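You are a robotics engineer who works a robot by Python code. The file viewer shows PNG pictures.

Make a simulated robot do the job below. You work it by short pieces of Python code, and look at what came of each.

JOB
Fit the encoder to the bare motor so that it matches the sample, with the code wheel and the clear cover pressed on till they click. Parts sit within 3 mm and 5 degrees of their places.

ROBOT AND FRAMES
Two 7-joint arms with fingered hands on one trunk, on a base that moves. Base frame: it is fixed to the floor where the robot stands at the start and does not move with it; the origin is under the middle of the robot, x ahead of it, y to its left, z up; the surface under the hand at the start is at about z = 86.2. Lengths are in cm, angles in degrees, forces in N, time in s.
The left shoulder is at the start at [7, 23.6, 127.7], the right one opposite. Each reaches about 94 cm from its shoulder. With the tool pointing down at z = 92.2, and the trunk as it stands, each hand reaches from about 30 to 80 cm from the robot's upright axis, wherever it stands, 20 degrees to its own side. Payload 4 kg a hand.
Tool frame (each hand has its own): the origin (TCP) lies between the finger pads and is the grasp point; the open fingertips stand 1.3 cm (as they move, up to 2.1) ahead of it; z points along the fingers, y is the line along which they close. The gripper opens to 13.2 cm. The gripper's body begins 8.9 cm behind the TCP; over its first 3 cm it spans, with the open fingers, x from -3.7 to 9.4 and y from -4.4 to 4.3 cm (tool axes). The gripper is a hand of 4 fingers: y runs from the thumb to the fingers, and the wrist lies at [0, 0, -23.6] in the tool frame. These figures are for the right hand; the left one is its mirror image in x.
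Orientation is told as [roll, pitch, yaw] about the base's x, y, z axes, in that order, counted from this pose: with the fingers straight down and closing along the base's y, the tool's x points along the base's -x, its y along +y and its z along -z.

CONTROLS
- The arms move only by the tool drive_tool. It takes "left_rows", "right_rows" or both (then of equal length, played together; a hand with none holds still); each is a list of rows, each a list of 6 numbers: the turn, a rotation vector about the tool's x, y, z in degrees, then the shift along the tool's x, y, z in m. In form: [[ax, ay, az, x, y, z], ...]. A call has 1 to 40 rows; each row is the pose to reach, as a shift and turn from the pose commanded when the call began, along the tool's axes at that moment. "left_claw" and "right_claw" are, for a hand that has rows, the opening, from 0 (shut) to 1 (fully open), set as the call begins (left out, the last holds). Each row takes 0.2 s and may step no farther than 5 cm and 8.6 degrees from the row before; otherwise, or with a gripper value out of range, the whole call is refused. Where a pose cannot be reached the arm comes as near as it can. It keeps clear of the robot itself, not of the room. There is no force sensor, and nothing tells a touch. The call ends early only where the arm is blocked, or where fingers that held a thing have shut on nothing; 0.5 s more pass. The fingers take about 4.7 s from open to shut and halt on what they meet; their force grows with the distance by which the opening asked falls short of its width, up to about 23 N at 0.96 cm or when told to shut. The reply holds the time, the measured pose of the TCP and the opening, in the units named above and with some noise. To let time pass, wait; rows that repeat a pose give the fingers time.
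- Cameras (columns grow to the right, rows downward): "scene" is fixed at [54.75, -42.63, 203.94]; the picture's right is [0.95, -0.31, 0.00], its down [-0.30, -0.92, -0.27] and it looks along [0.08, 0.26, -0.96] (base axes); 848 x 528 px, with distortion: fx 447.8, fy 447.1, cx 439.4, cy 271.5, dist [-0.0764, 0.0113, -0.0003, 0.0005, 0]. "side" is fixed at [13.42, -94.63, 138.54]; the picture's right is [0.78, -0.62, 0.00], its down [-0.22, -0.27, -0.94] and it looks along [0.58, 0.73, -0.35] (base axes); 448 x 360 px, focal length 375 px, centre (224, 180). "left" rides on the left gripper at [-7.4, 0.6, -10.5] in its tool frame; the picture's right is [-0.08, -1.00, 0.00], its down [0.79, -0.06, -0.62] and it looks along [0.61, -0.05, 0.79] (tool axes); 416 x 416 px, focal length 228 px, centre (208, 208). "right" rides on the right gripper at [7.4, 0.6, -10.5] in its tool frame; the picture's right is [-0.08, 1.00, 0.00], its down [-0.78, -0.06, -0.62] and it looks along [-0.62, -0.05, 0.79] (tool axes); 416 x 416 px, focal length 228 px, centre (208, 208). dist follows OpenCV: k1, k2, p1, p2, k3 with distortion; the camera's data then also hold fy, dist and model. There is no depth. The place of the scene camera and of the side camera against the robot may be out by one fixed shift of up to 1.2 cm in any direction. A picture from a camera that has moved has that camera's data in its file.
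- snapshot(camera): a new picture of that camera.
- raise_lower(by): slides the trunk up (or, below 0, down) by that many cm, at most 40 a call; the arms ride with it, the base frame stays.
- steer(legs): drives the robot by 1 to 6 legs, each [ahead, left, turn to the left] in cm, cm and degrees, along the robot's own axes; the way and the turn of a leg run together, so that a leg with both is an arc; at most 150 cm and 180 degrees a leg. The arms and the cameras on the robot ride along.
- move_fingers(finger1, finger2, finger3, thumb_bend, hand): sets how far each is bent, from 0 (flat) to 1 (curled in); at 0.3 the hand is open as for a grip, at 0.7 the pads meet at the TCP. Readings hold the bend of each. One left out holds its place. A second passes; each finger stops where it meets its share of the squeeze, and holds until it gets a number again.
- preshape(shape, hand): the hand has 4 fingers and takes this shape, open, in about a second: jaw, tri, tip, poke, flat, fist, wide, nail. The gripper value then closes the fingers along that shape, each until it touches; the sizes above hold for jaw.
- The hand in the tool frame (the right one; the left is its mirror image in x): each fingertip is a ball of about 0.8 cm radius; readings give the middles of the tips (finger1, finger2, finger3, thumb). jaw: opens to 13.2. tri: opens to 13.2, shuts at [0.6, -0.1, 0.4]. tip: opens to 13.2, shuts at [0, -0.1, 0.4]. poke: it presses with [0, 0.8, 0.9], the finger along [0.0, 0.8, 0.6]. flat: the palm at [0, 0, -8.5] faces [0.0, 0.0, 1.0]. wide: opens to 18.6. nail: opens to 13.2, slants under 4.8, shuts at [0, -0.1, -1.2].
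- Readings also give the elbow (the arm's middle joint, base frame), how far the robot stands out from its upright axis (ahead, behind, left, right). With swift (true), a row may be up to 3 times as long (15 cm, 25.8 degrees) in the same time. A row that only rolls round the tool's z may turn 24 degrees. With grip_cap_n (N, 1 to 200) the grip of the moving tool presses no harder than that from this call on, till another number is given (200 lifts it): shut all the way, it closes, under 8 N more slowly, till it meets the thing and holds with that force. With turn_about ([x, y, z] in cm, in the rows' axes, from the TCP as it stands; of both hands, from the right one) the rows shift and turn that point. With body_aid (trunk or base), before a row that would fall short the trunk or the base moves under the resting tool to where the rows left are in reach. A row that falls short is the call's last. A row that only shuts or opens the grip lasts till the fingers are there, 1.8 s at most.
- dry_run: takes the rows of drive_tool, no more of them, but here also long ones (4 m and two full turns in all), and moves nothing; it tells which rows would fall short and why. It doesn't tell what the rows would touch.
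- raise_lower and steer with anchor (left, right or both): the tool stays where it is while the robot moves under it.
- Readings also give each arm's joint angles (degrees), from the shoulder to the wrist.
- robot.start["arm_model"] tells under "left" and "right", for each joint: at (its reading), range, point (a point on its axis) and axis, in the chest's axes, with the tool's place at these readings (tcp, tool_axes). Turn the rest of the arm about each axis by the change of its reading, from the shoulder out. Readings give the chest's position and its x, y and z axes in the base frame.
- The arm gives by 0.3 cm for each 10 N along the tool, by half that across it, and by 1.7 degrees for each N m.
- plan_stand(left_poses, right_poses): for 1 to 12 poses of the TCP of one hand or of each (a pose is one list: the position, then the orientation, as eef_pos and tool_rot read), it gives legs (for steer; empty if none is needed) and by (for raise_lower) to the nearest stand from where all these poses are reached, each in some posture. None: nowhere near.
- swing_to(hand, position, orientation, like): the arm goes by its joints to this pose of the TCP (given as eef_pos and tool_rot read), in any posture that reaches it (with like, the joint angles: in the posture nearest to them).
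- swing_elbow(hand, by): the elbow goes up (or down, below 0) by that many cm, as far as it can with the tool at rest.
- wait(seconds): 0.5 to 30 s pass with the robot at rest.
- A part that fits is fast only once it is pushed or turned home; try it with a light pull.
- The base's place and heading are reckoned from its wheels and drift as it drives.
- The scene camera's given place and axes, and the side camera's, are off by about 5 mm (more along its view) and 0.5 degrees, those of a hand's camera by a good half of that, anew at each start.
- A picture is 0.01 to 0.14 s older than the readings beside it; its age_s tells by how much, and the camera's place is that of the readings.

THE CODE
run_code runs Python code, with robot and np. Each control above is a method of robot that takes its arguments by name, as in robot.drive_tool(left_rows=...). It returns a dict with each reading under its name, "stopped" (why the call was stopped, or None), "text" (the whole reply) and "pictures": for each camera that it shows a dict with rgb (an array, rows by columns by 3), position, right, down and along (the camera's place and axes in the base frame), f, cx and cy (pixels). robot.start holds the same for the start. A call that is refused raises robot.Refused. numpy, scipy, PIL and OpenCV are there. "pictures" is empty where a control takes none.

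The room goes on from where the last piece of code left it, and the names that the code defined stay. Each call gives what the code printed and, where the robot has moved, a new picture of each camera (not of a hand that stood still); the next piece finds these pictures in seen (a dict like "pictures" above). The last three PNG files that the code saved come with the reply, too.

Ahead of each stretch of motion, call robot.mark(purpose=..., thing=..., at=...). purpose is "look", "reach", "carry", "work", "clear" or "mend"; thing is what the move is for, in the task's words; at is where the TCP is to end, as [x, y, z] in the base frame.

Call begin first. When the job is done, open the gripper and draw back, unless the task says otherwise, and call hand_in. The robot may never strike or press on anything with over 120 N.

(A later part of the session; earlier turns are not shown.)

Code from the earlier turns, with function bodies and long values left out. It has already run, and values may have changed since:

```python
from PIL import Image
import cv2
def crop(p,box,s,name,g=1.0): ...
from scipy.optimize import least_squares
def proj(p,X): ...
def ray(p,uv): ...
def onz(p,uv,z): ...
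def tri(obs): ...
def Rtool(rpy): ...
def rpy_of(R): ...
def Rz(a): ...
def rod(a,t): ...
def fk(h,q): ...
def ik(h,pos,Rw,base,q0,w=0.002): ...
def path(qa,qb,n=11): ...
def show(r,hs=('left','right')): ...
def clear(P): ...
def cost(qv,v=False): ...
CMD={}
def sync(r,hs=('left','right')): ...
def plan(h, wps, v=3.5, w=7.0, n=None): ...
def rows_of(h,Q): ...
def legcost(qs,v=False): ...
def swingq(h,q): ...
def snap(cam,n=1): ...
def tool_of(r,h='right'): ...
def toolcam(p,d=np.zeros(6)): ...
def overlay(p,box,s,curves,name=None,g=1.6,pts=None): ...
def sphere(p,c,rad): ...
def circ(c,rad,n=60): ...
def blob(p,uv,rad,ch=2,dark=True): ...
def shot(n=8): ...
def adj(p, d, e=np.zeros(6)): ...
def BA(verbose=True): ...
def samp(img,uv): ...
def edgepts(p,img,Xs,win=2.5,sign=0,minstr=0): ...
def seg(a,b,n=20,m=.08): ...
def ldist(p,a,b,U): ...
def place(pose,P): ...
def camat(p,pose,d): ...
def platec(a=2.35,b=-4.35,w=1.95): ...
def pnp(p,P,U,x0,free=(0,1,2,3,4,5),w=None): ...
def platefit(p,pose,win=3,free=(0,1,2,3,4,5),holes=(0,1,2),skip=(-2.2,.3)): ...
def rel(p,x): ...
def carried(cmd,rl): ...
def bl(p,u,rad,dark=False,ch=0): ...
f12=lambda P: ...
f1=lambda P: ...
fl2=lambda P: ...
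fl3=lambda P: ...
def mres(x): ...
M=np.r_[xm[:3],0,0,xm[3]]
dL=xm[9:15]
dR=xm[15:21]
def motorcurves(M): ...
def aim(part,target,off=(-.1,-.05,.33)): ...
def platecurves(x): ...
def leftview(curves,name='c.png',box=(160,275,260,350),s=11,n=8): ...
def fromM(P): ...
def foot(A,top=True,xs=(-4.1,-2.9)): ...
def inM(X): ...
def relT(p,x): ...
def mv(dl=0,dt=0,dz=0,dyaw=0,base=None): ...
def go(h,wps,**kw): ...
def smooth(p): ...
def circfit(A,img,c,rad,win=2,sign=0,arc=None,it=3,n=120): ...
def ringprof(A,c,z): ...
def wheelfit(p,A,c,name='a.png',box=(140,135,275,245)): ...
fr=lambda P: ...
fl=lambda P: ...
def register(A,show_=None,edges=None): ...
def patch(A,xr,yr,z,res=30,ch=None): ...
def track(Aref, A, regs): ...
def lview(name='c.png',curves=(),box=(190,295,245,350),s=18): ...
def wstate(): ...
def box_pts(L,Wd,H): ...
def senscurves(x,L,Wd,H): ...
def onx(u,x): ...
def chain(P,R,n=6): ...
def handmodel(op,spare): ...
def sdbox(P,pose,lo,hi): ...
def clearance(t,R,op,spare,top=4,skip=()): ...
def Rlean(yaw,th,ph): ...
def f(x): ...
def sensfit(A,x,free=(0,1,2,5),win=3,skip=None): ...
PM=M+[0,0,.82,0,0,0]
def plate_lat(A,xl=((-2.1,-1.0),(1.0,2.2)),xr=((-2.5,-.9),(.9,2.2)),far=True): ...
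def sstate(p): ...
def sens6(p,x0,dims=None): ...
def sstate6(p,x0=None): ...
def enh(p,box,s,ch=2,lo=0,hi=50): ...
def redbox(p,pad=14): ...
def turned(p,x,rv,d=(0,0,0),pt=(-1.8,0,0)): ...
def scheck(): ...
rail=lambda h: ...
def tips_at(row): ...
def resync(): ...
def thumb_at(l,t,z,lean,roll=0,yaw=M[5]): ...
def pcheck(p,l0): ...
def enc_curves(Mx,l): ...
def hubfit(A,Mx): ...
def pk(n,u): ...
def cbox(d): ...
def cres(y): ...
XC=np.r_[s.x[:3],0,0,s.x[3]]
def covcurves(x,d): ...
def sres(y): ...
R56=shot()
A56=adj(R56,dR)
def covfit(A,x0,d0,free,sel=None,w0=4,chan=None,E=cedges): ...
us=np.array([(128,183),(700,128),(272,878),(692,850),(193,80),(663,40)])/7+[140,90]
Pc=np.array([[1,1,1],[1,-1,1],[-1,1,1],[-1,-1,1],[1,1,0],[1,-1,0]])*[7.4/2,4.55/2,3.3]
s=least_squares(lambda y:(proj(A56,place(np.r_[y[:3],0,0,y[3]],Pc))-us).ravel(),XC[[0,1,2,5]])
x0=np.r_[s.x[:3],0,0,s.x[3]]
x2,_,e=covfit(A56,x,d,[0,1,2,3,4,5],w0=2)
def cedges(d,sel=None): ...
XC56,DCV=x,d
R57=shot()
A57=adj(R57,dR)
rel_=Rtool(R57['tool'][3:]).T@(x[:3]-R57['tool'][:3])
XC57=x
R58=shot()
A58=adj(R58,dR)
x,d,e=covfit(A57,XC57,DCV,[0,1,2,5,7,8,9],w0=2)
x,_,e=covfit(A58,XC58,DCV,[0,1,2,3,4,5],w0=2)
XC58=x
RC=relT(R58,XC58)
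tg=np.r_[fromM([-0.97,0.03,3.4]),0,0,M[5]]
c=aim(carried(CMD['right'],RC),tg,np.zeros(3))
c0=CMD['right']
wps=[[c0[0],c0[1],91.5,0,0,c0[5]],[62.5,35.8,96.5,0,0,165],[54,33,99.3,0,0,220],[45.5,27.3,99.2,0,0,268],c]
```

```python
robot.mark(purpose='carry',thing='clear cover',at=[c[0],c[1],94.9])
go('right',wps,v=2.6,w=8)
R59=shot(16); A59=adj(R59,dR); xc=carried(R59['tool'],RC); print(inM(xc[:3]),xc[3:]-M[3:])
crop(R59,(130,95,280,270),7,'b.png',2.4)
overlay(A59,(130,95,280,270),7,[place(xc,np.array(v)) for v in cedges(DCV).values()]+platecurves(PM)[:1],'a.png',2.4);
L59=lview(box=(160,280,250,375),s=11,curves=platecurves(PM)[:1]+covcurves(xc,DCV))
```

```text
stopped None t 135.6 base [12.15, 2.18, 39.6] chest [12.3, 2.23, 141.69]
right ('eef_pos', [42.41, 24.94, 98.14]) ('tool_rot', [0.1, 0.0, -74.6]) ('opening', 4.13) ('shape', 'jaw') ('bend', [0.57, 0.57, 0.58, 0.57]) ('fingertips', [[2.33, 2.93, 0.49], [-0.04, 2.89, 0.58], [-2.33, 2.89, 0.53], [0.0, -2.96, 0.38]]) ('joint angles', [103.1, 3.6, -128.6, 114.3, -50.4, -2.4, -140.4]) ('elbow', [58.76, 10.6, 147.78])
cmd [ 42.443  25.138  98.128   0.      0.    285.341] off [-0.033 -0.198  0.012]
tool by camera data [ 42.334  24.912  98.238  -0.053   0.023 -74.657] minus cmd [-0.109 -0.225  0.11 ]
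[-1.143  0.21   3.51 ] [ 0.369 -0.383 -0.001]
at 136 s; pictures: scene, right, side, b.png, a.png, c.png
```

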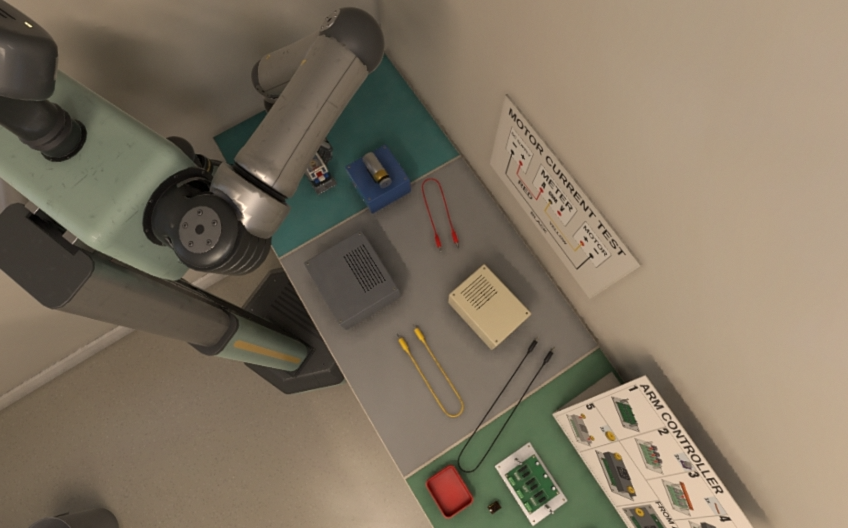

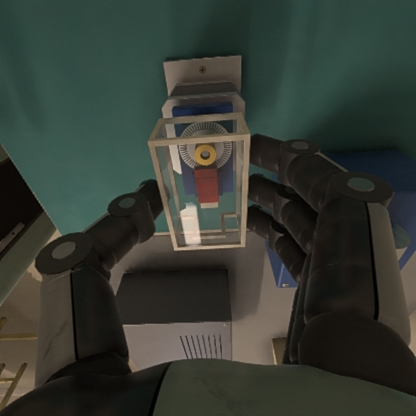

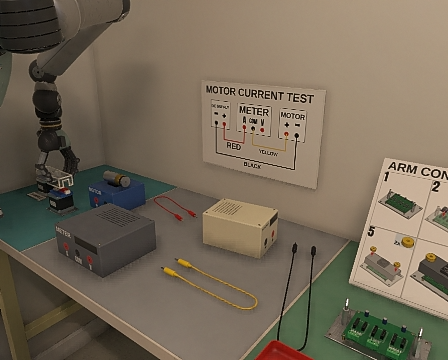

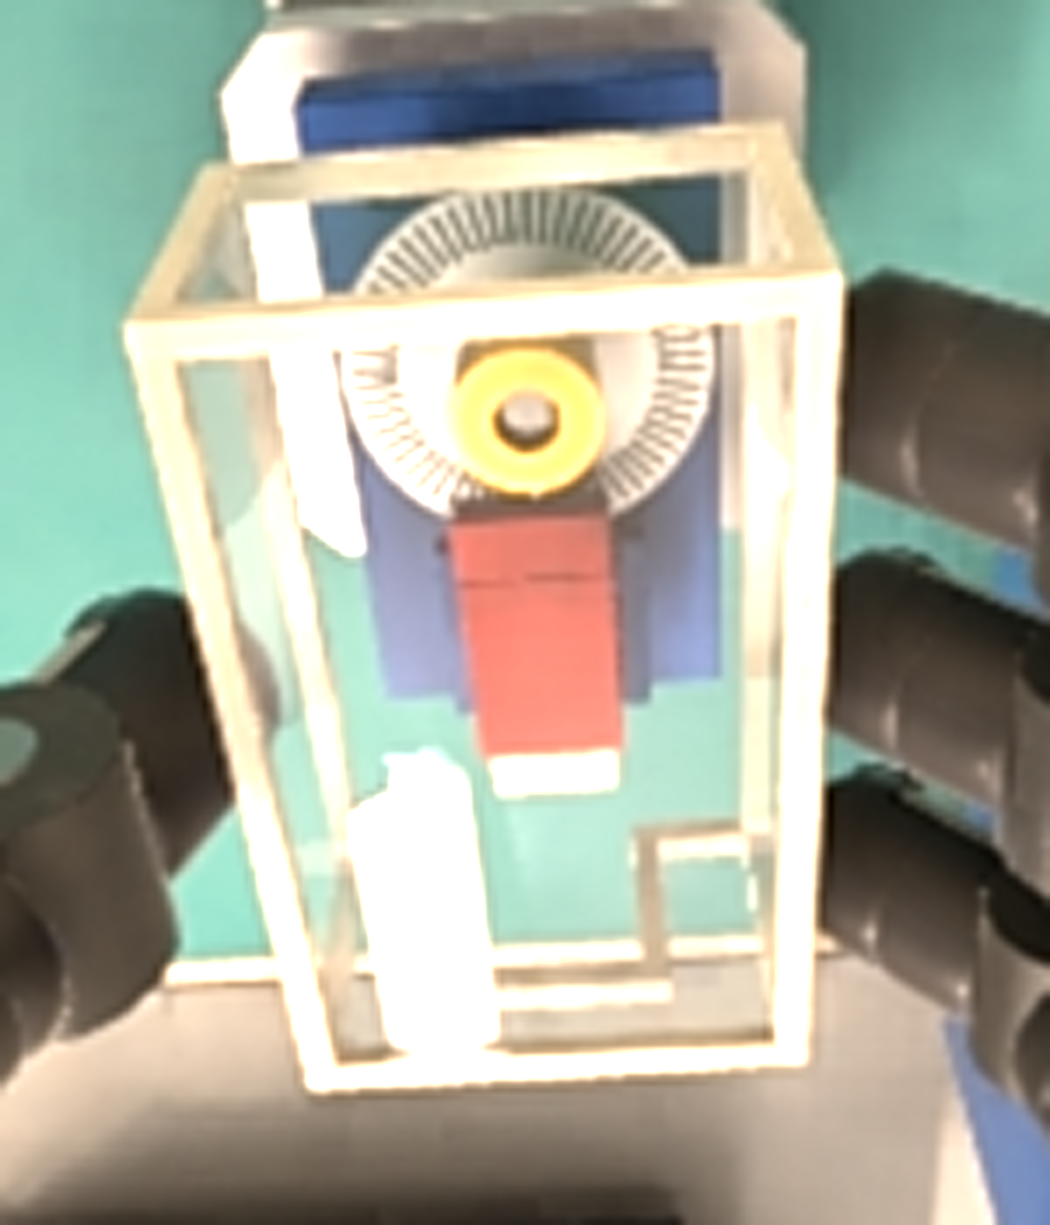

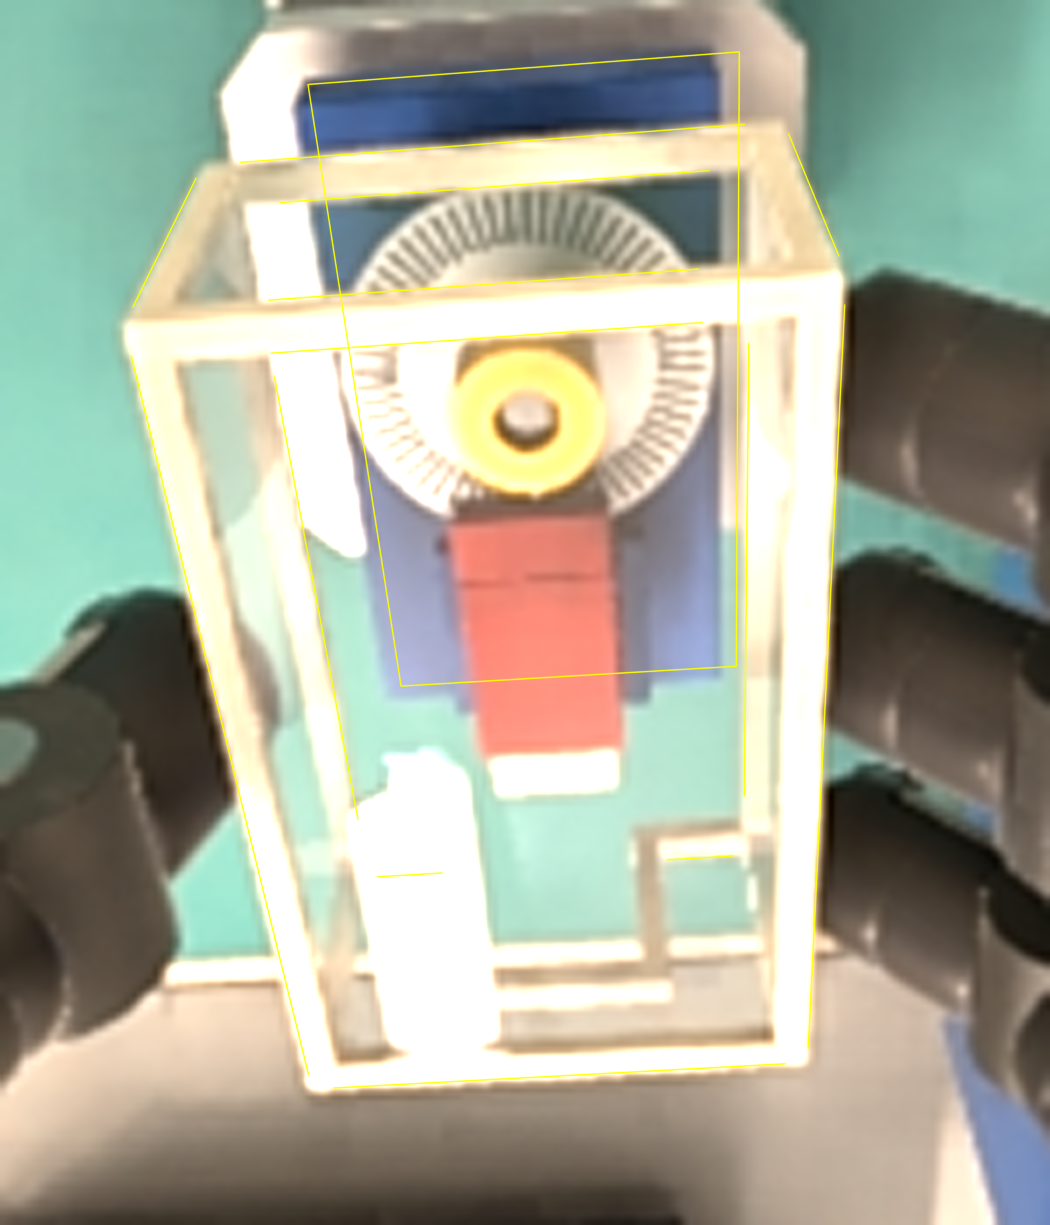

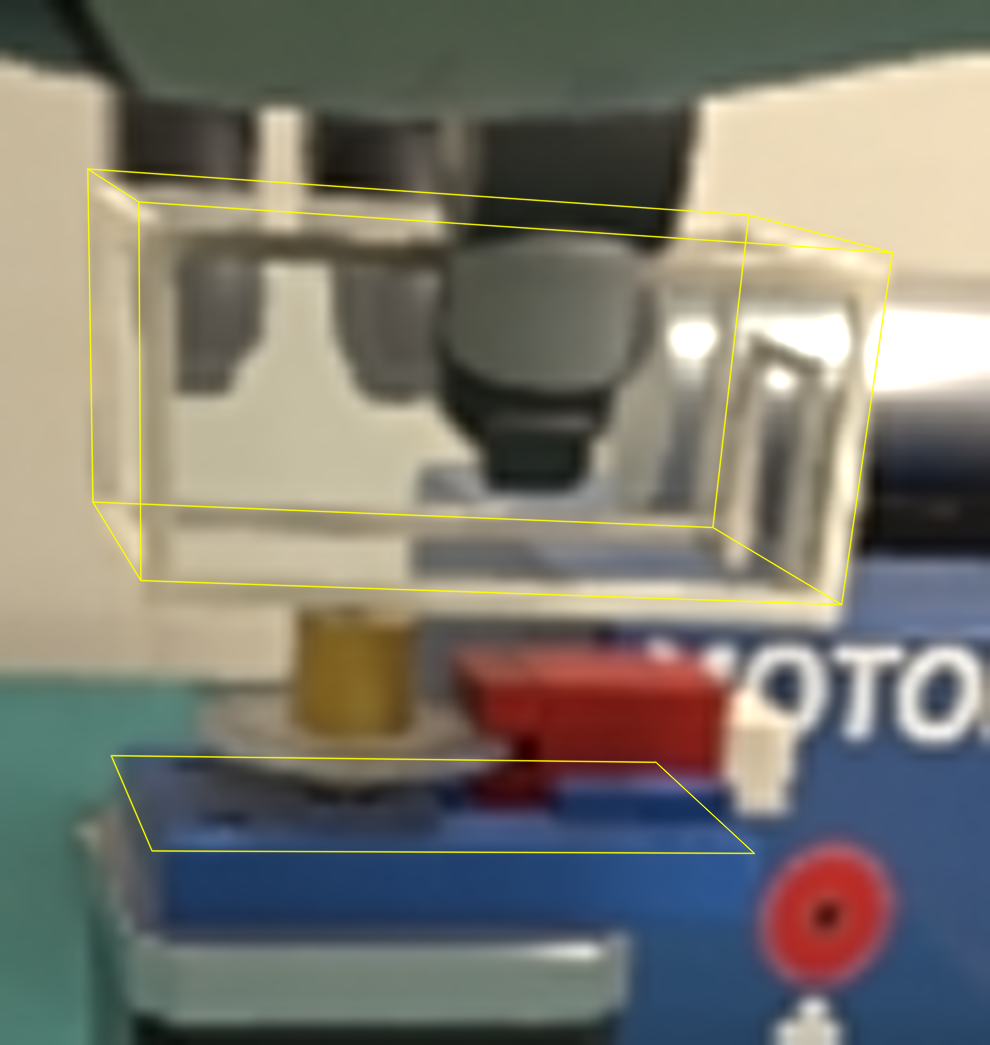

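```python
def pedges(d,sel=None):
    L,W=d[0]/2,d[1]/2
    E={'ln':([L-.05,W,0],[L-.45,W,0]),'rn':([L-.05,-W,0],[L-.45,-W,0]),'lm':([2.1,W,0],[1.5,W,0]),'rm':([2.1,-W,0],[1.5,-W,0]),
       'lf':([-.2,W,0],[-L+.2,W,0]),'rf':([-.2,-W,0],[-L+.2,-W,0]),'n':([L,1.8,0],[L,-1.8,0]),'fl':([-L,1.3,0],[-L,1.85,0]),'fr':([-L,-1.3,0],[-L,-1.85,0])}
    return {k:v for k,v in E.items() if sel is None or k in sel}
F=A59['F']
xp0=np.r_[fromM([-1.1,.17,.8]),0,0,M[5]]
xp_,dp,e=covfit(A59,xp0,[6.82,4.0],[0,1,2,5],w0=2,E=pedges); print(inM(xp_[:3]),xp_[5]-M[5],e)
xp2,dp2,e=covfit(A59,xp0,[6.82,4.0],[0,1,2,5,6],w0=2,E=pedges); print(inM(xp2[:3]),xp2[5]-M[5],dp2,e)
xv,_,e=covfit(A59,xc,DCV,[0,1,2,3,4,5],w0=1.5,sel=['tl','tr','tf','bn','tni','tnl','bni','br','vl','vr','bfr']); print(inM(xv[:3]),xv[3:]-M[3:],e)
overlay(A59,(130,95,280,270),7,[place(xp_,np.array(v)) for v in pedges(dp).values()],'a.png',1.3)
a=crop(R58,(140,105,260,260),6,None,1.5); b=crop(R59,(140,105,260,260),6,None,1.3); Image.fromarray(np.hstack([a,b])).save('b.png')
L59=adj(snap('left',40),dL); Image.fromarray(crop(L59,(165,285,245,365),13,None,1.5)[::-1,::-1]).save('c.png')
```

```text
[-1.121  0.18   0.885] -0.03170239003736697 {'ln': -0.09, 'rn': 0.03, 'lm': -0.1, 'rm': 0.06, 'lf': 0.02, 'rf': 0.01, 'n': -0.33, 'fl': -0.27, 'fr': -0.07}
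[-1.133  0.18   0.855] -0.02345231783795043 [6.859 4.   ] {'ln': -0.03, 'rn': -0.03, 'lm': -0.04, 'rm': 0.01, 'lf': 0.08, 'rf': -0.03, 'n': -0.03, 'fl': -0.17, 'fr': -0.17}
[-1.148  0.229  3.504] [ 0.577 -0.383 -0.027] {'tl': 0.09, 'tr': -0.01, 'tf': 0.2, 'bn': -0.41, 'tni': 0.01, 'tnl': -0.21, 'bni': 0.35, 'br': 0.08, 'vl': -0.25, 'vr': 0.04, 'bfr': -0.22}
at 136 s; pictures: a.png, b.png, c.png
```

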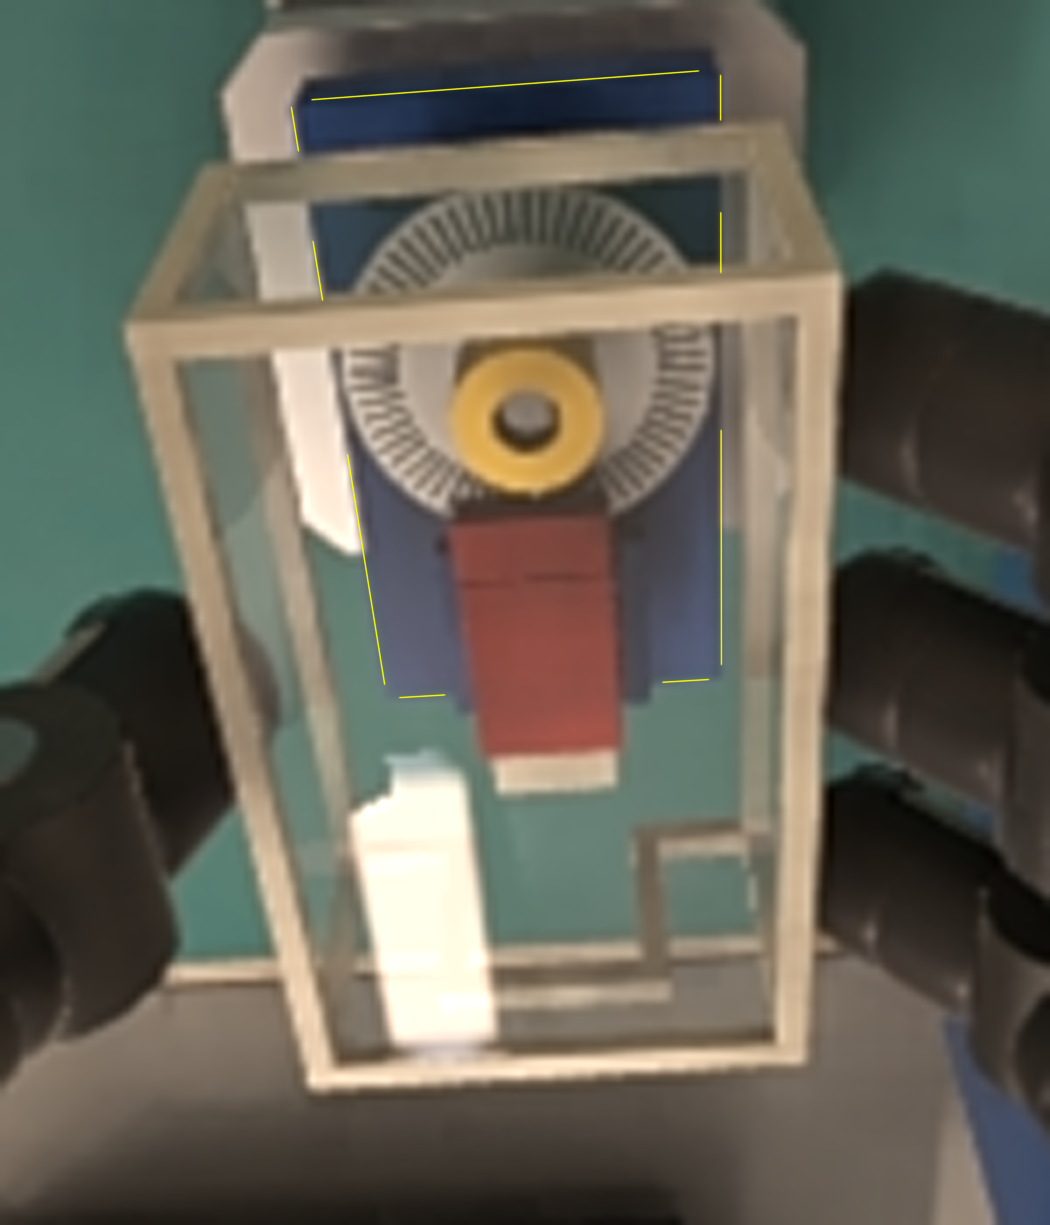

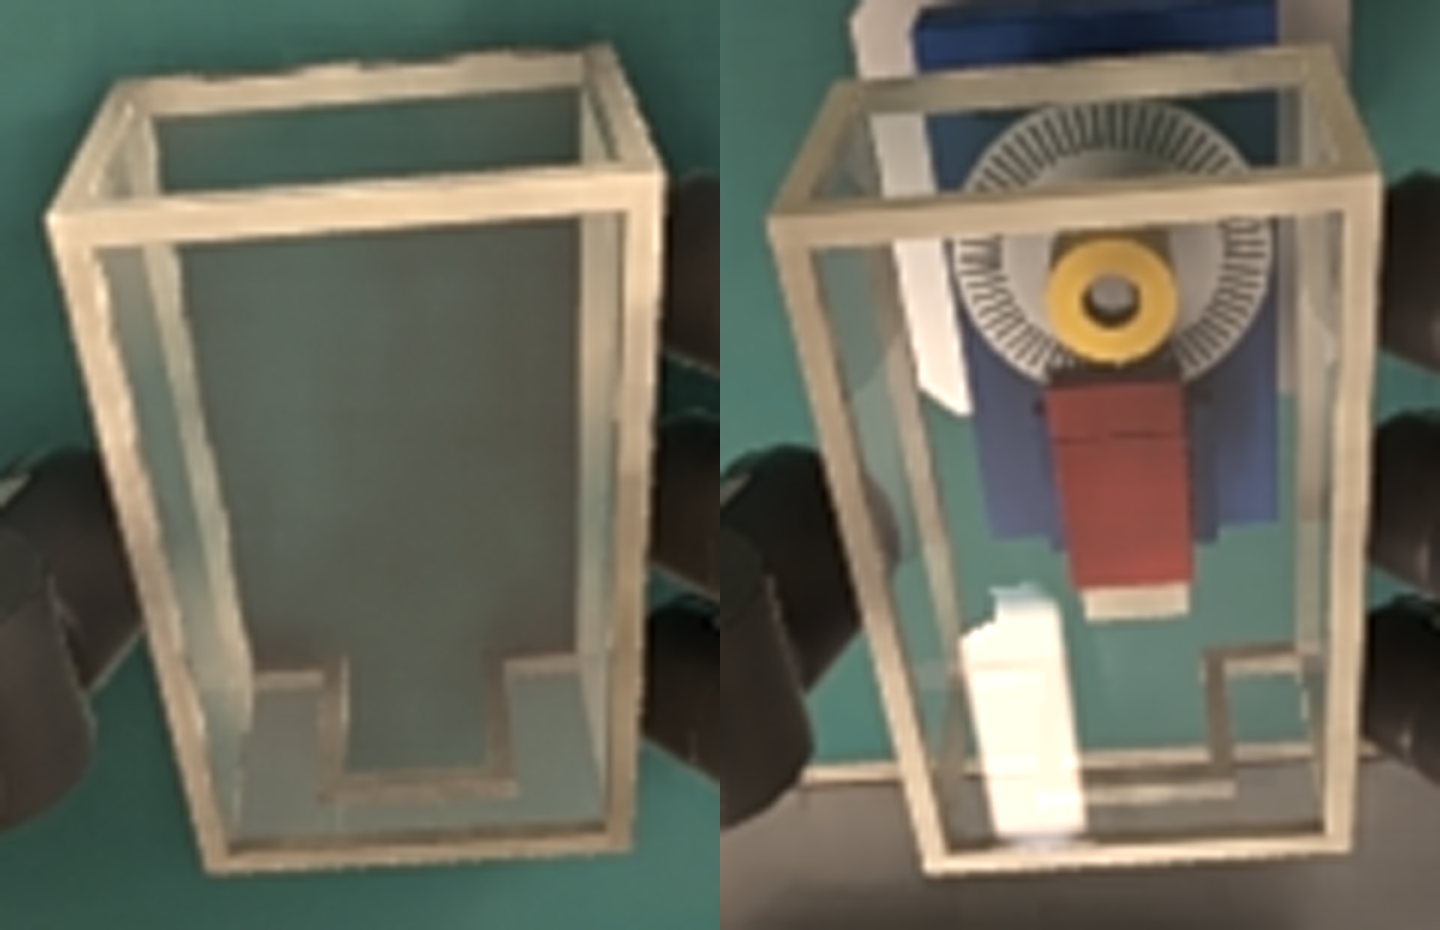

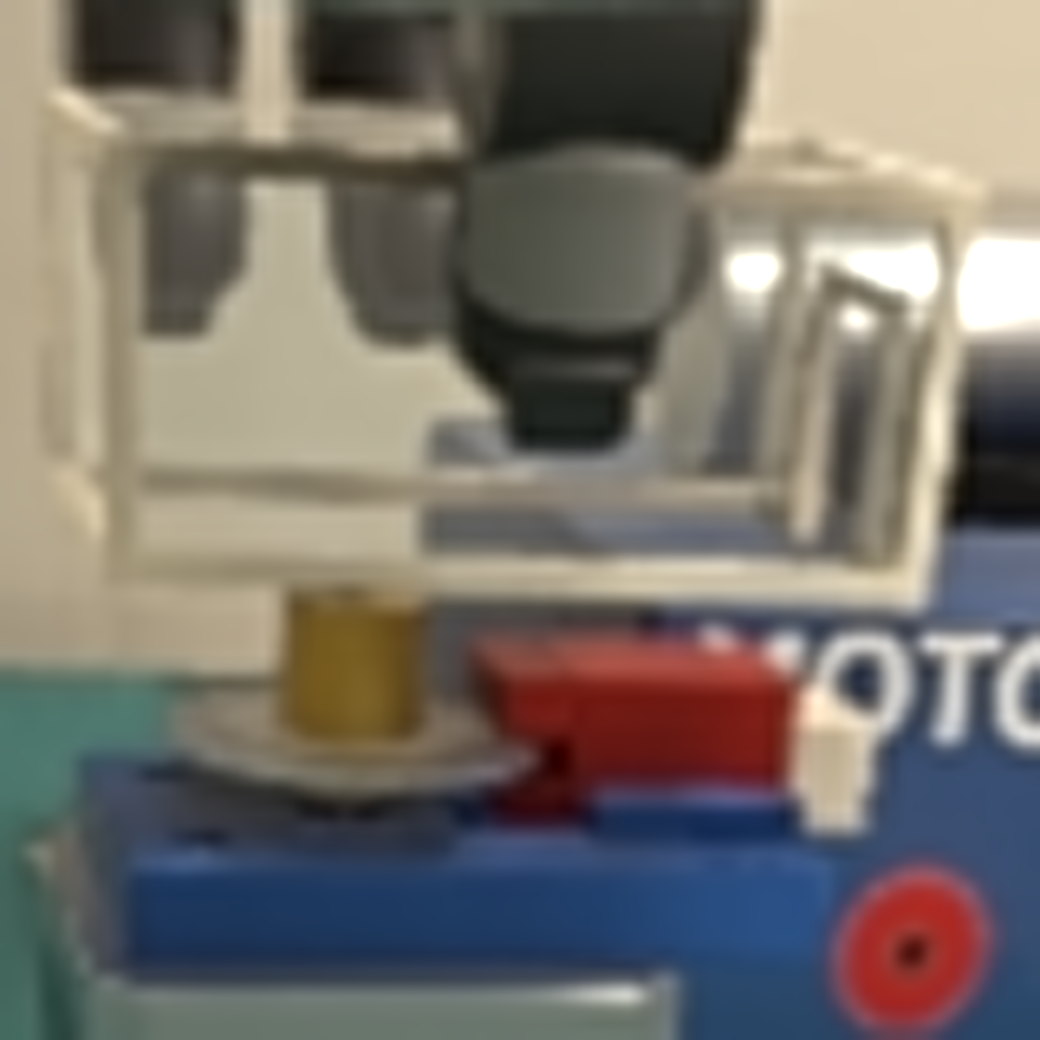

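```python
def onlat(A,u,lat):
    o=inM(A['position']); dv=Rz(-M[5])@ray(A,np.array(u,float)); return o+dv*(lat-o[1])/dv[1]
def lpix(x,y,box=(165,285,245,365),s=13): return np.array([box[2]-x/s,box[3]-y/s])
for n,u,lat in (('cov BL',(104,583),2.37),('cov BR',(925,608),2.37),('cov TR',(978,195),2.37),('pl TL',(129,866),2.03),('pl BL',(133,962),2.03),('pl TR',(836,873),2.03)):
    print(n,onlat(L59,lpix(*u),lat))
def ledge(A,a,b,lat,ch,w=2.5):
    U=edgepts(A,A['F']@np.array(ch),fromM(seg([a[0],lat,a[1]],[b[0],lat,b[1]],20,0)),w); P=np.array([onlat(A,u,lat) for u in U]); return P[:,[0,2]]
def flat(A,lat,l0=3.2,l1=-5.6,z0=7,z1=-.5,res=120,g=1.5):
    l=np.arange(l0,l1,-1/res); z=np.arange(z0,z1,-1/res); Lg,Zg=np.meshgrid(l,z)
    uv=proj(A,fromM(np.stack([Lg,np.full_like(Lg,lat),Zg],-1).reshape(-1,3))).reshape(*Lg.shape,2).astype(np.float32)-.5
    a=np.ascontiguousarray(np.clip(cv2.remap(A['F'].astype(np.float32),uv[...,0],uv[...,1],cv2.INTER_CUBIC)*g,0,255).astype(np.uint8))
    for x in np.arange(np.ceil(l1),l0):
        for y in np.arange(np.ceil(z1),z0): cv2.circle(a,(int((l0-x)*res),int((z0-y)*res)),2,(255,255,0),-1)
    return a
Image.fromarray(flat(L59,2.2)).save('c.png')
```

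```text
cov BL [2.523 2.37  3.318]
cov BR [-4.88   2.37   3.282]
cov TR [-4.837  2.37   6.46 ]
pl TL [2.283 2.03  0.913]
pl BL [2.252 2.03  0.058]
pl TR [-4.487  2.03   0.88 ]
at 136 s; pictures: c.png
```

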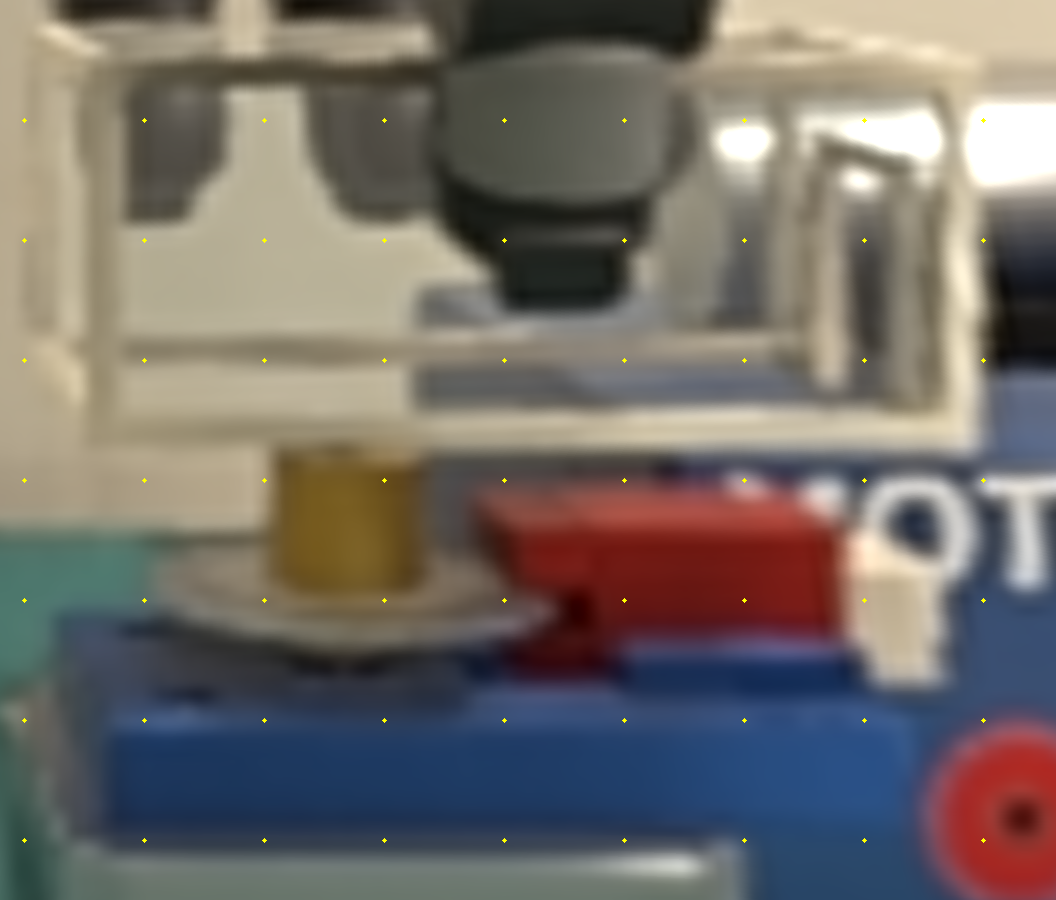

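```python
DCV=DCV*7.49/7.4
xv,_,e=covfit(A59,xv+np.r_[Rz(M[5])@[-.09,0,-.16],0,0,0],DCV,[0,1,2,3,4,5],w0=1.5,sel=['tl','tr','tf','bn','tni','tnl','bni','br','vl','vr','bfr']); print(inM(xv[:3])-inM(xp_[:3]),xv[3:]-M[3:],e)
RC=relT(R59,xv); PREF=xp_.copy()
def ccheck(psel=('lm','rm','lf','rf','fl','fr','n')):
    p=shot(12); A=adj(p,dR); xc=carried(p['tool'],RC)
    xv,_,e=covfit(A,xc,DCV,[0,1,2,3,4,5],w0=2.5,sel=['tl','tr','tf','bn','tni','tnl','bni','vl','vr'])
    F=A['F']; m=((F[...,0]>1.6*F[...,2])&(F[...,1]>.62*F[...,0])&(F[...,0]>110)); m[:120]=0; m[240:]=0; m[:,:185]=0; m[:,230:]=0
    yy,xx=np.nonzero(m); h=np.r_[onz(A,np.array([xx.mean(),yy.mean()])+.5,M[2]+2.8),.7]
    for w in (2.5,2): h,U=circfit(A,F[...,0]-F[...,2],h[:3],h[3],w)
    p['h']=h; p['xv']=xv
    print('hub',inM(h[:3]),h[3],'cover',inM(xv[:3]),(xv[3:]-M[3:]).round(2),'in grip',(inM(xv[:3])-inM(xc[:3])).round(2),(xv[3:]-xc[3:]).round(1))
    if psel:
        x0=PREF.copy(); x0[:2]=h[:2]+(Rz(M[5])@[-1.0,.03,0])[:2]
        try:
            xp,_,e=covfit(A,x0,[6.84,4.0],[0,1,2,5],w0=1.5,E=pedges,sel=psel); p['xp']=xp
            print('cover - plate',(inM(xv[:3])-inM(xp[:3])).round(3),'rigid',(inM(xc[:3])-inM(xp[:3])).round(3),'yaw',round(xv[5]-xp[5],2),e)
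        except Exception as ex: print(ex)
    crop(p,(140,100,265,260),7,'a.png',1.4)
    l=adj(snap('left',24),dL); l=dict(L59,F=l['F']); Image.fromarray(flat(l,2.2,z0=5.5)).save('c.png'); return p,l
c=mv(0.10,-0.04,-1.87)
robot.mark(purpose='carry',thing='clear cover',at=[c[0],c[1],94.9])
go('right',[c],v=.6,quiet=True)
R60,L60=ccheck(('lm','rm','lf','rf','fl','fr'))
```

```text
[-0.119  0.058  2.461] [ 0.575 -0.382 -0.028] {'tl': 0.09, 'tr': -0.01, 'tf': 0.2, 'bn': -0.41, 'tni': 0.01, 'tnl': -0.23, 'bni': 0.35, 'br': 0.08, 'vl': -0.25, 'vr': 0.04, 'bfr': -0.22}
cmd [ 42.456  25.245  96.258   0.      0.    285.341] off [ 0.114 -0.145  0.152]
tool by camera data [ 42.582  25.168  96.392  -0.201   0.158 -74.725] minus cmd [ 0.126 -0.077  0.134]
hub [-0.136  0.019  2.8  ] 0.7127907387248938 cover [-1.064 -0.078  1.501] [ 0.33 -0.25 -0.04] in grip [-0.01 -0.02  0.  ] [-0.4  0.3  0.1]
cover - plate [ 0.068 -0.132  0.702] rigid [ 0.082 -0.115  0.701] yaw -0.2 {'lm': -0.07, 'rm': -0.04, 'lf': 0.18, 'rf': 0.02, 'fl': -0.04, 'fr': -0.13}
at 137 s; pictures: scene, right, side, a.png, c.png
```

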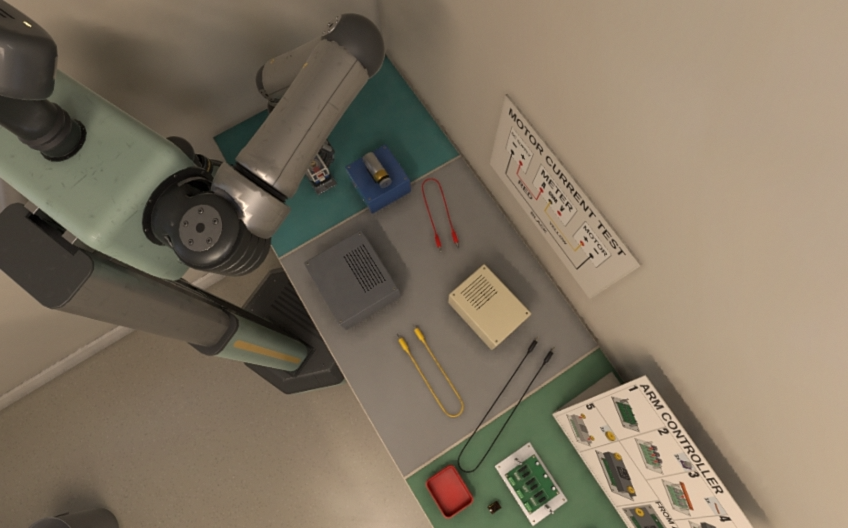

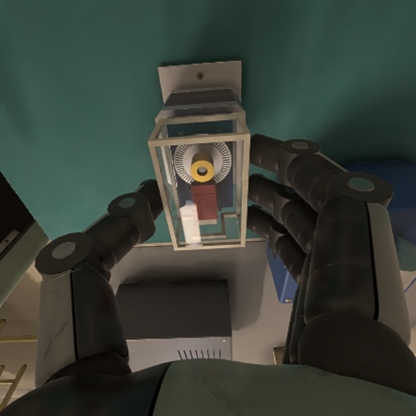

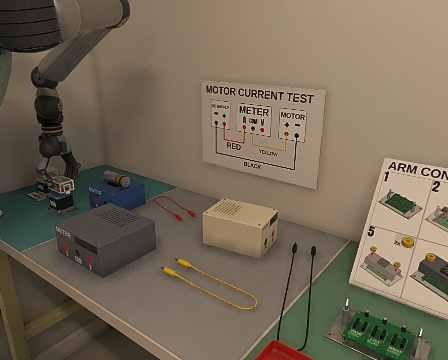

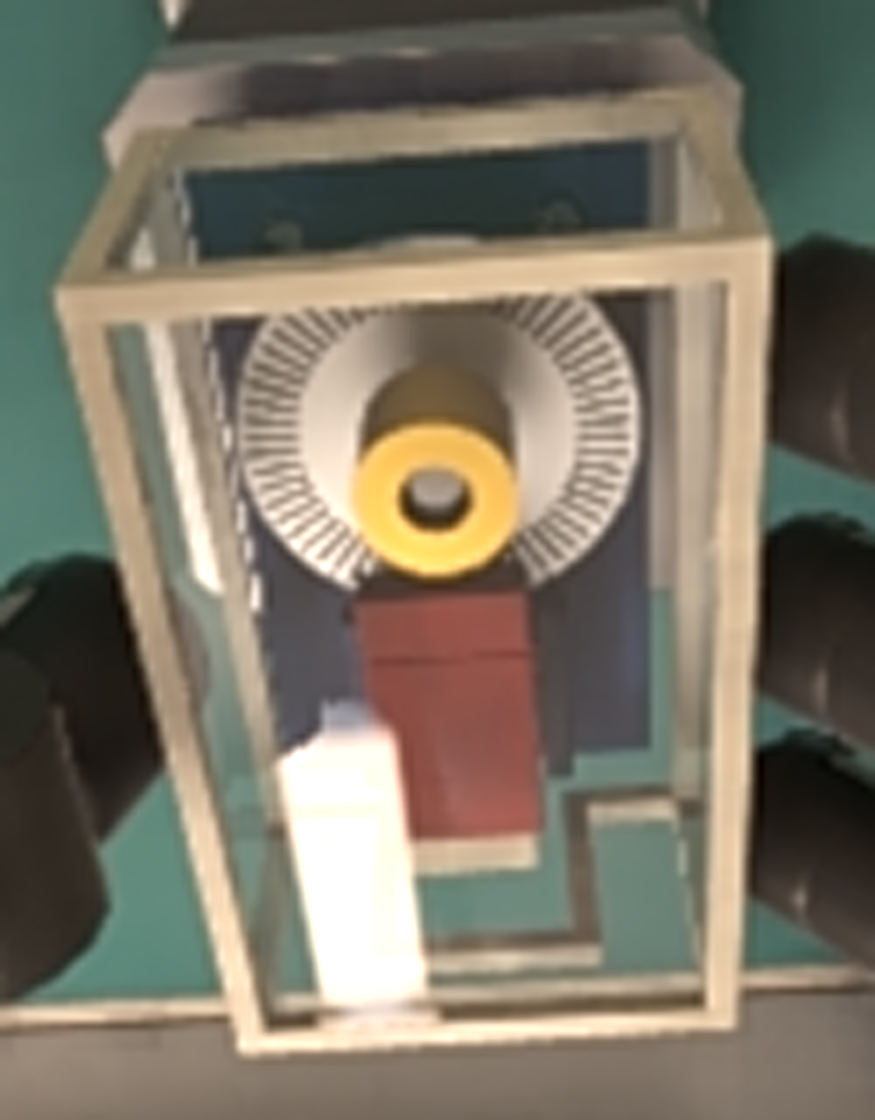

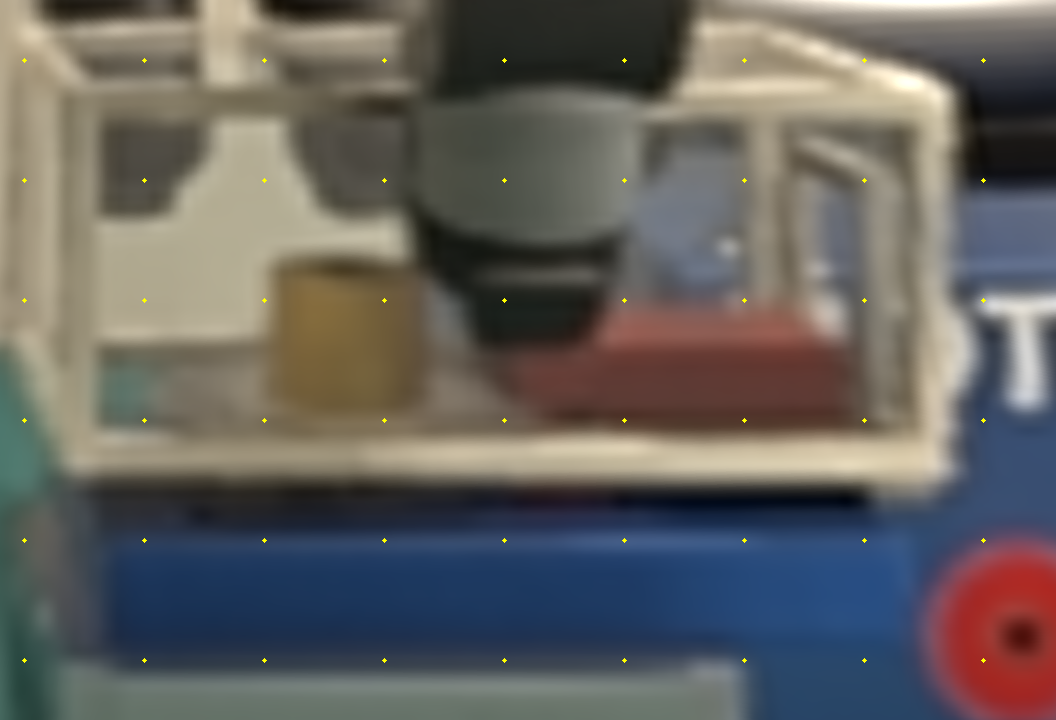

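```python
print(R59['read']['right_joint angles'],R60['read']['right_joint angles'])
c=mv(-0.06,0.11,-0.22,0.1)
go('right',[c],n=2,quiet=True)
R61,L61=ccheck(('lm','rm','lf','rf','fr')); print(R61['read']['right_joint angles'])
```

```text
[103.1, 3.6, -128.6, 114.3, -50.4, -2.4, -140.4] [100.8, 2.9, -129.9, 112.0, -49.4, -3.5, -141.7]
cmd [ 42.365  25.158  96.038   0.      0.    285.441] off [ 0.045 -0.268 -0.018]
tool by camera data [ 42.347  24.981  96.082  -0.154   0.155 -74.672] minus cmd [-0.018 -0.178  0.044]
hub [-0.093  0.077  2.8  ] 0.7145646102746112 cover [-1.19   0.207  1.185] [ 0.55 -0.22 -0.02] in grip [-0.02 -0.   -0.01] [-0.1  0.3  0. ]
cover - plate [-0.193  0.094  0.292] rigid [-0.174  0.098  0.297] yaw 0.08 {'lm': 0.05, 'rm': 0.04, 'lf': -0.02, 'rf': -0.04, 'fr': 0.01}
[100.3, 2.8, -130.2, 112.1, -49.3, -4.1, -141.6]
at 138 s; pictures: scene, right, side, a.png, c.png
```

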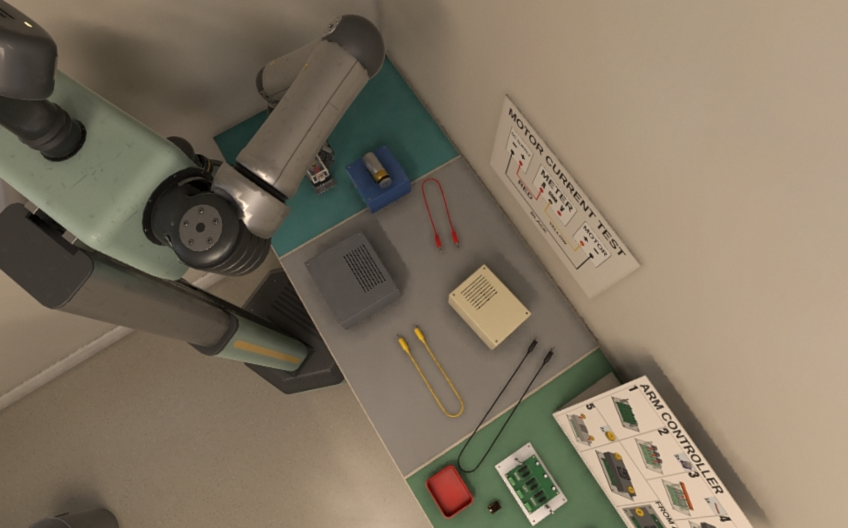

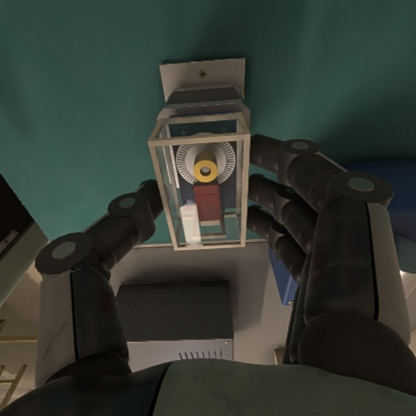

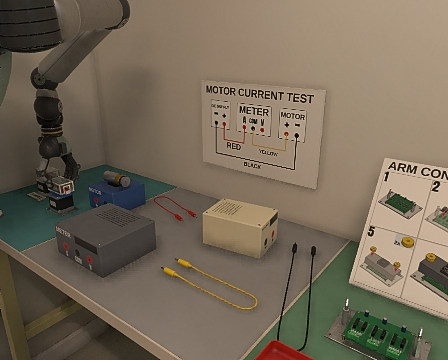

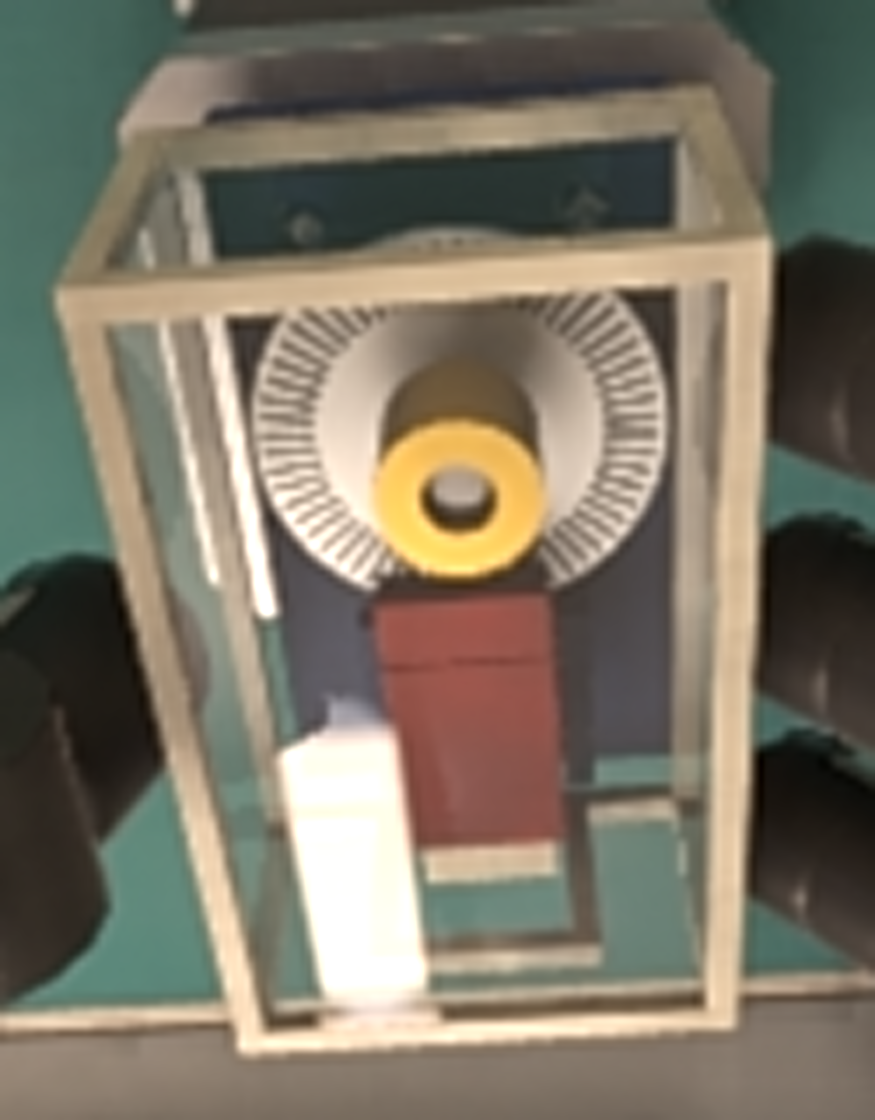

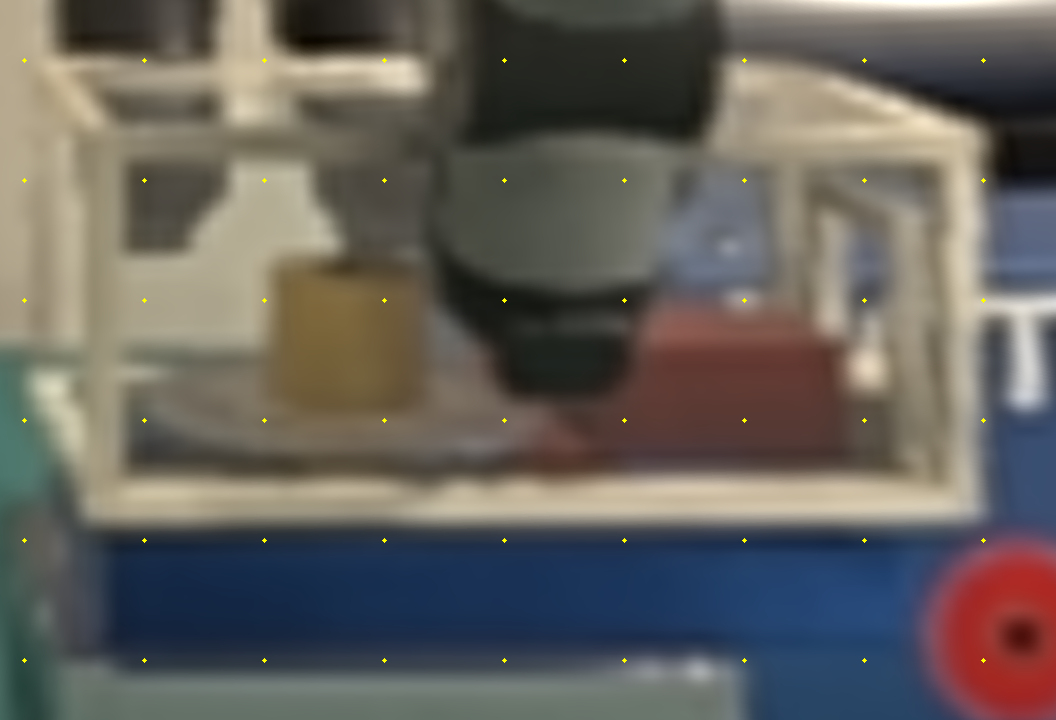

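```python
c=mv(0.08,-0.05,-0.08)
go('right',[c],n=2,quiet=True)
R62,L62=ccheck(('lm','rm','lf','rf','fr')); print(R62['read']['right_joint angles'])
```

```text
cmd [ 42.393  25.249  95.958   0.      0.    285.441] off [-0.083 -0.219  0.002]
tool by camera data [ 42.31   25.148  95.962  -0.138   0.147 -74.753] minus cmd [-0.083 -0.1    0.005]
hub [-0.123  0.062  2.8  ] 0.7165577109963412 cover [-1.043  0.201  1.075] [ 0.57  0.3  -0.1 ] in grip [-0.04 -0.    0.  ] [-0.1  0.8  0. ]
cover - plate [-1.782  0.093  0.246] rigid [-1.738  0.096  0.241] yaw -0.07 {'lm': 0.11, 'rm': 0.04, 'lf': -0.0, 'rf': -0.07, 'fr': 0.02}
[100.1, 2.5, -130.1, 111.6, -49.3, -3.9, -141.6]
at 138 s; pictures: scene, side, a.png, c.png
```

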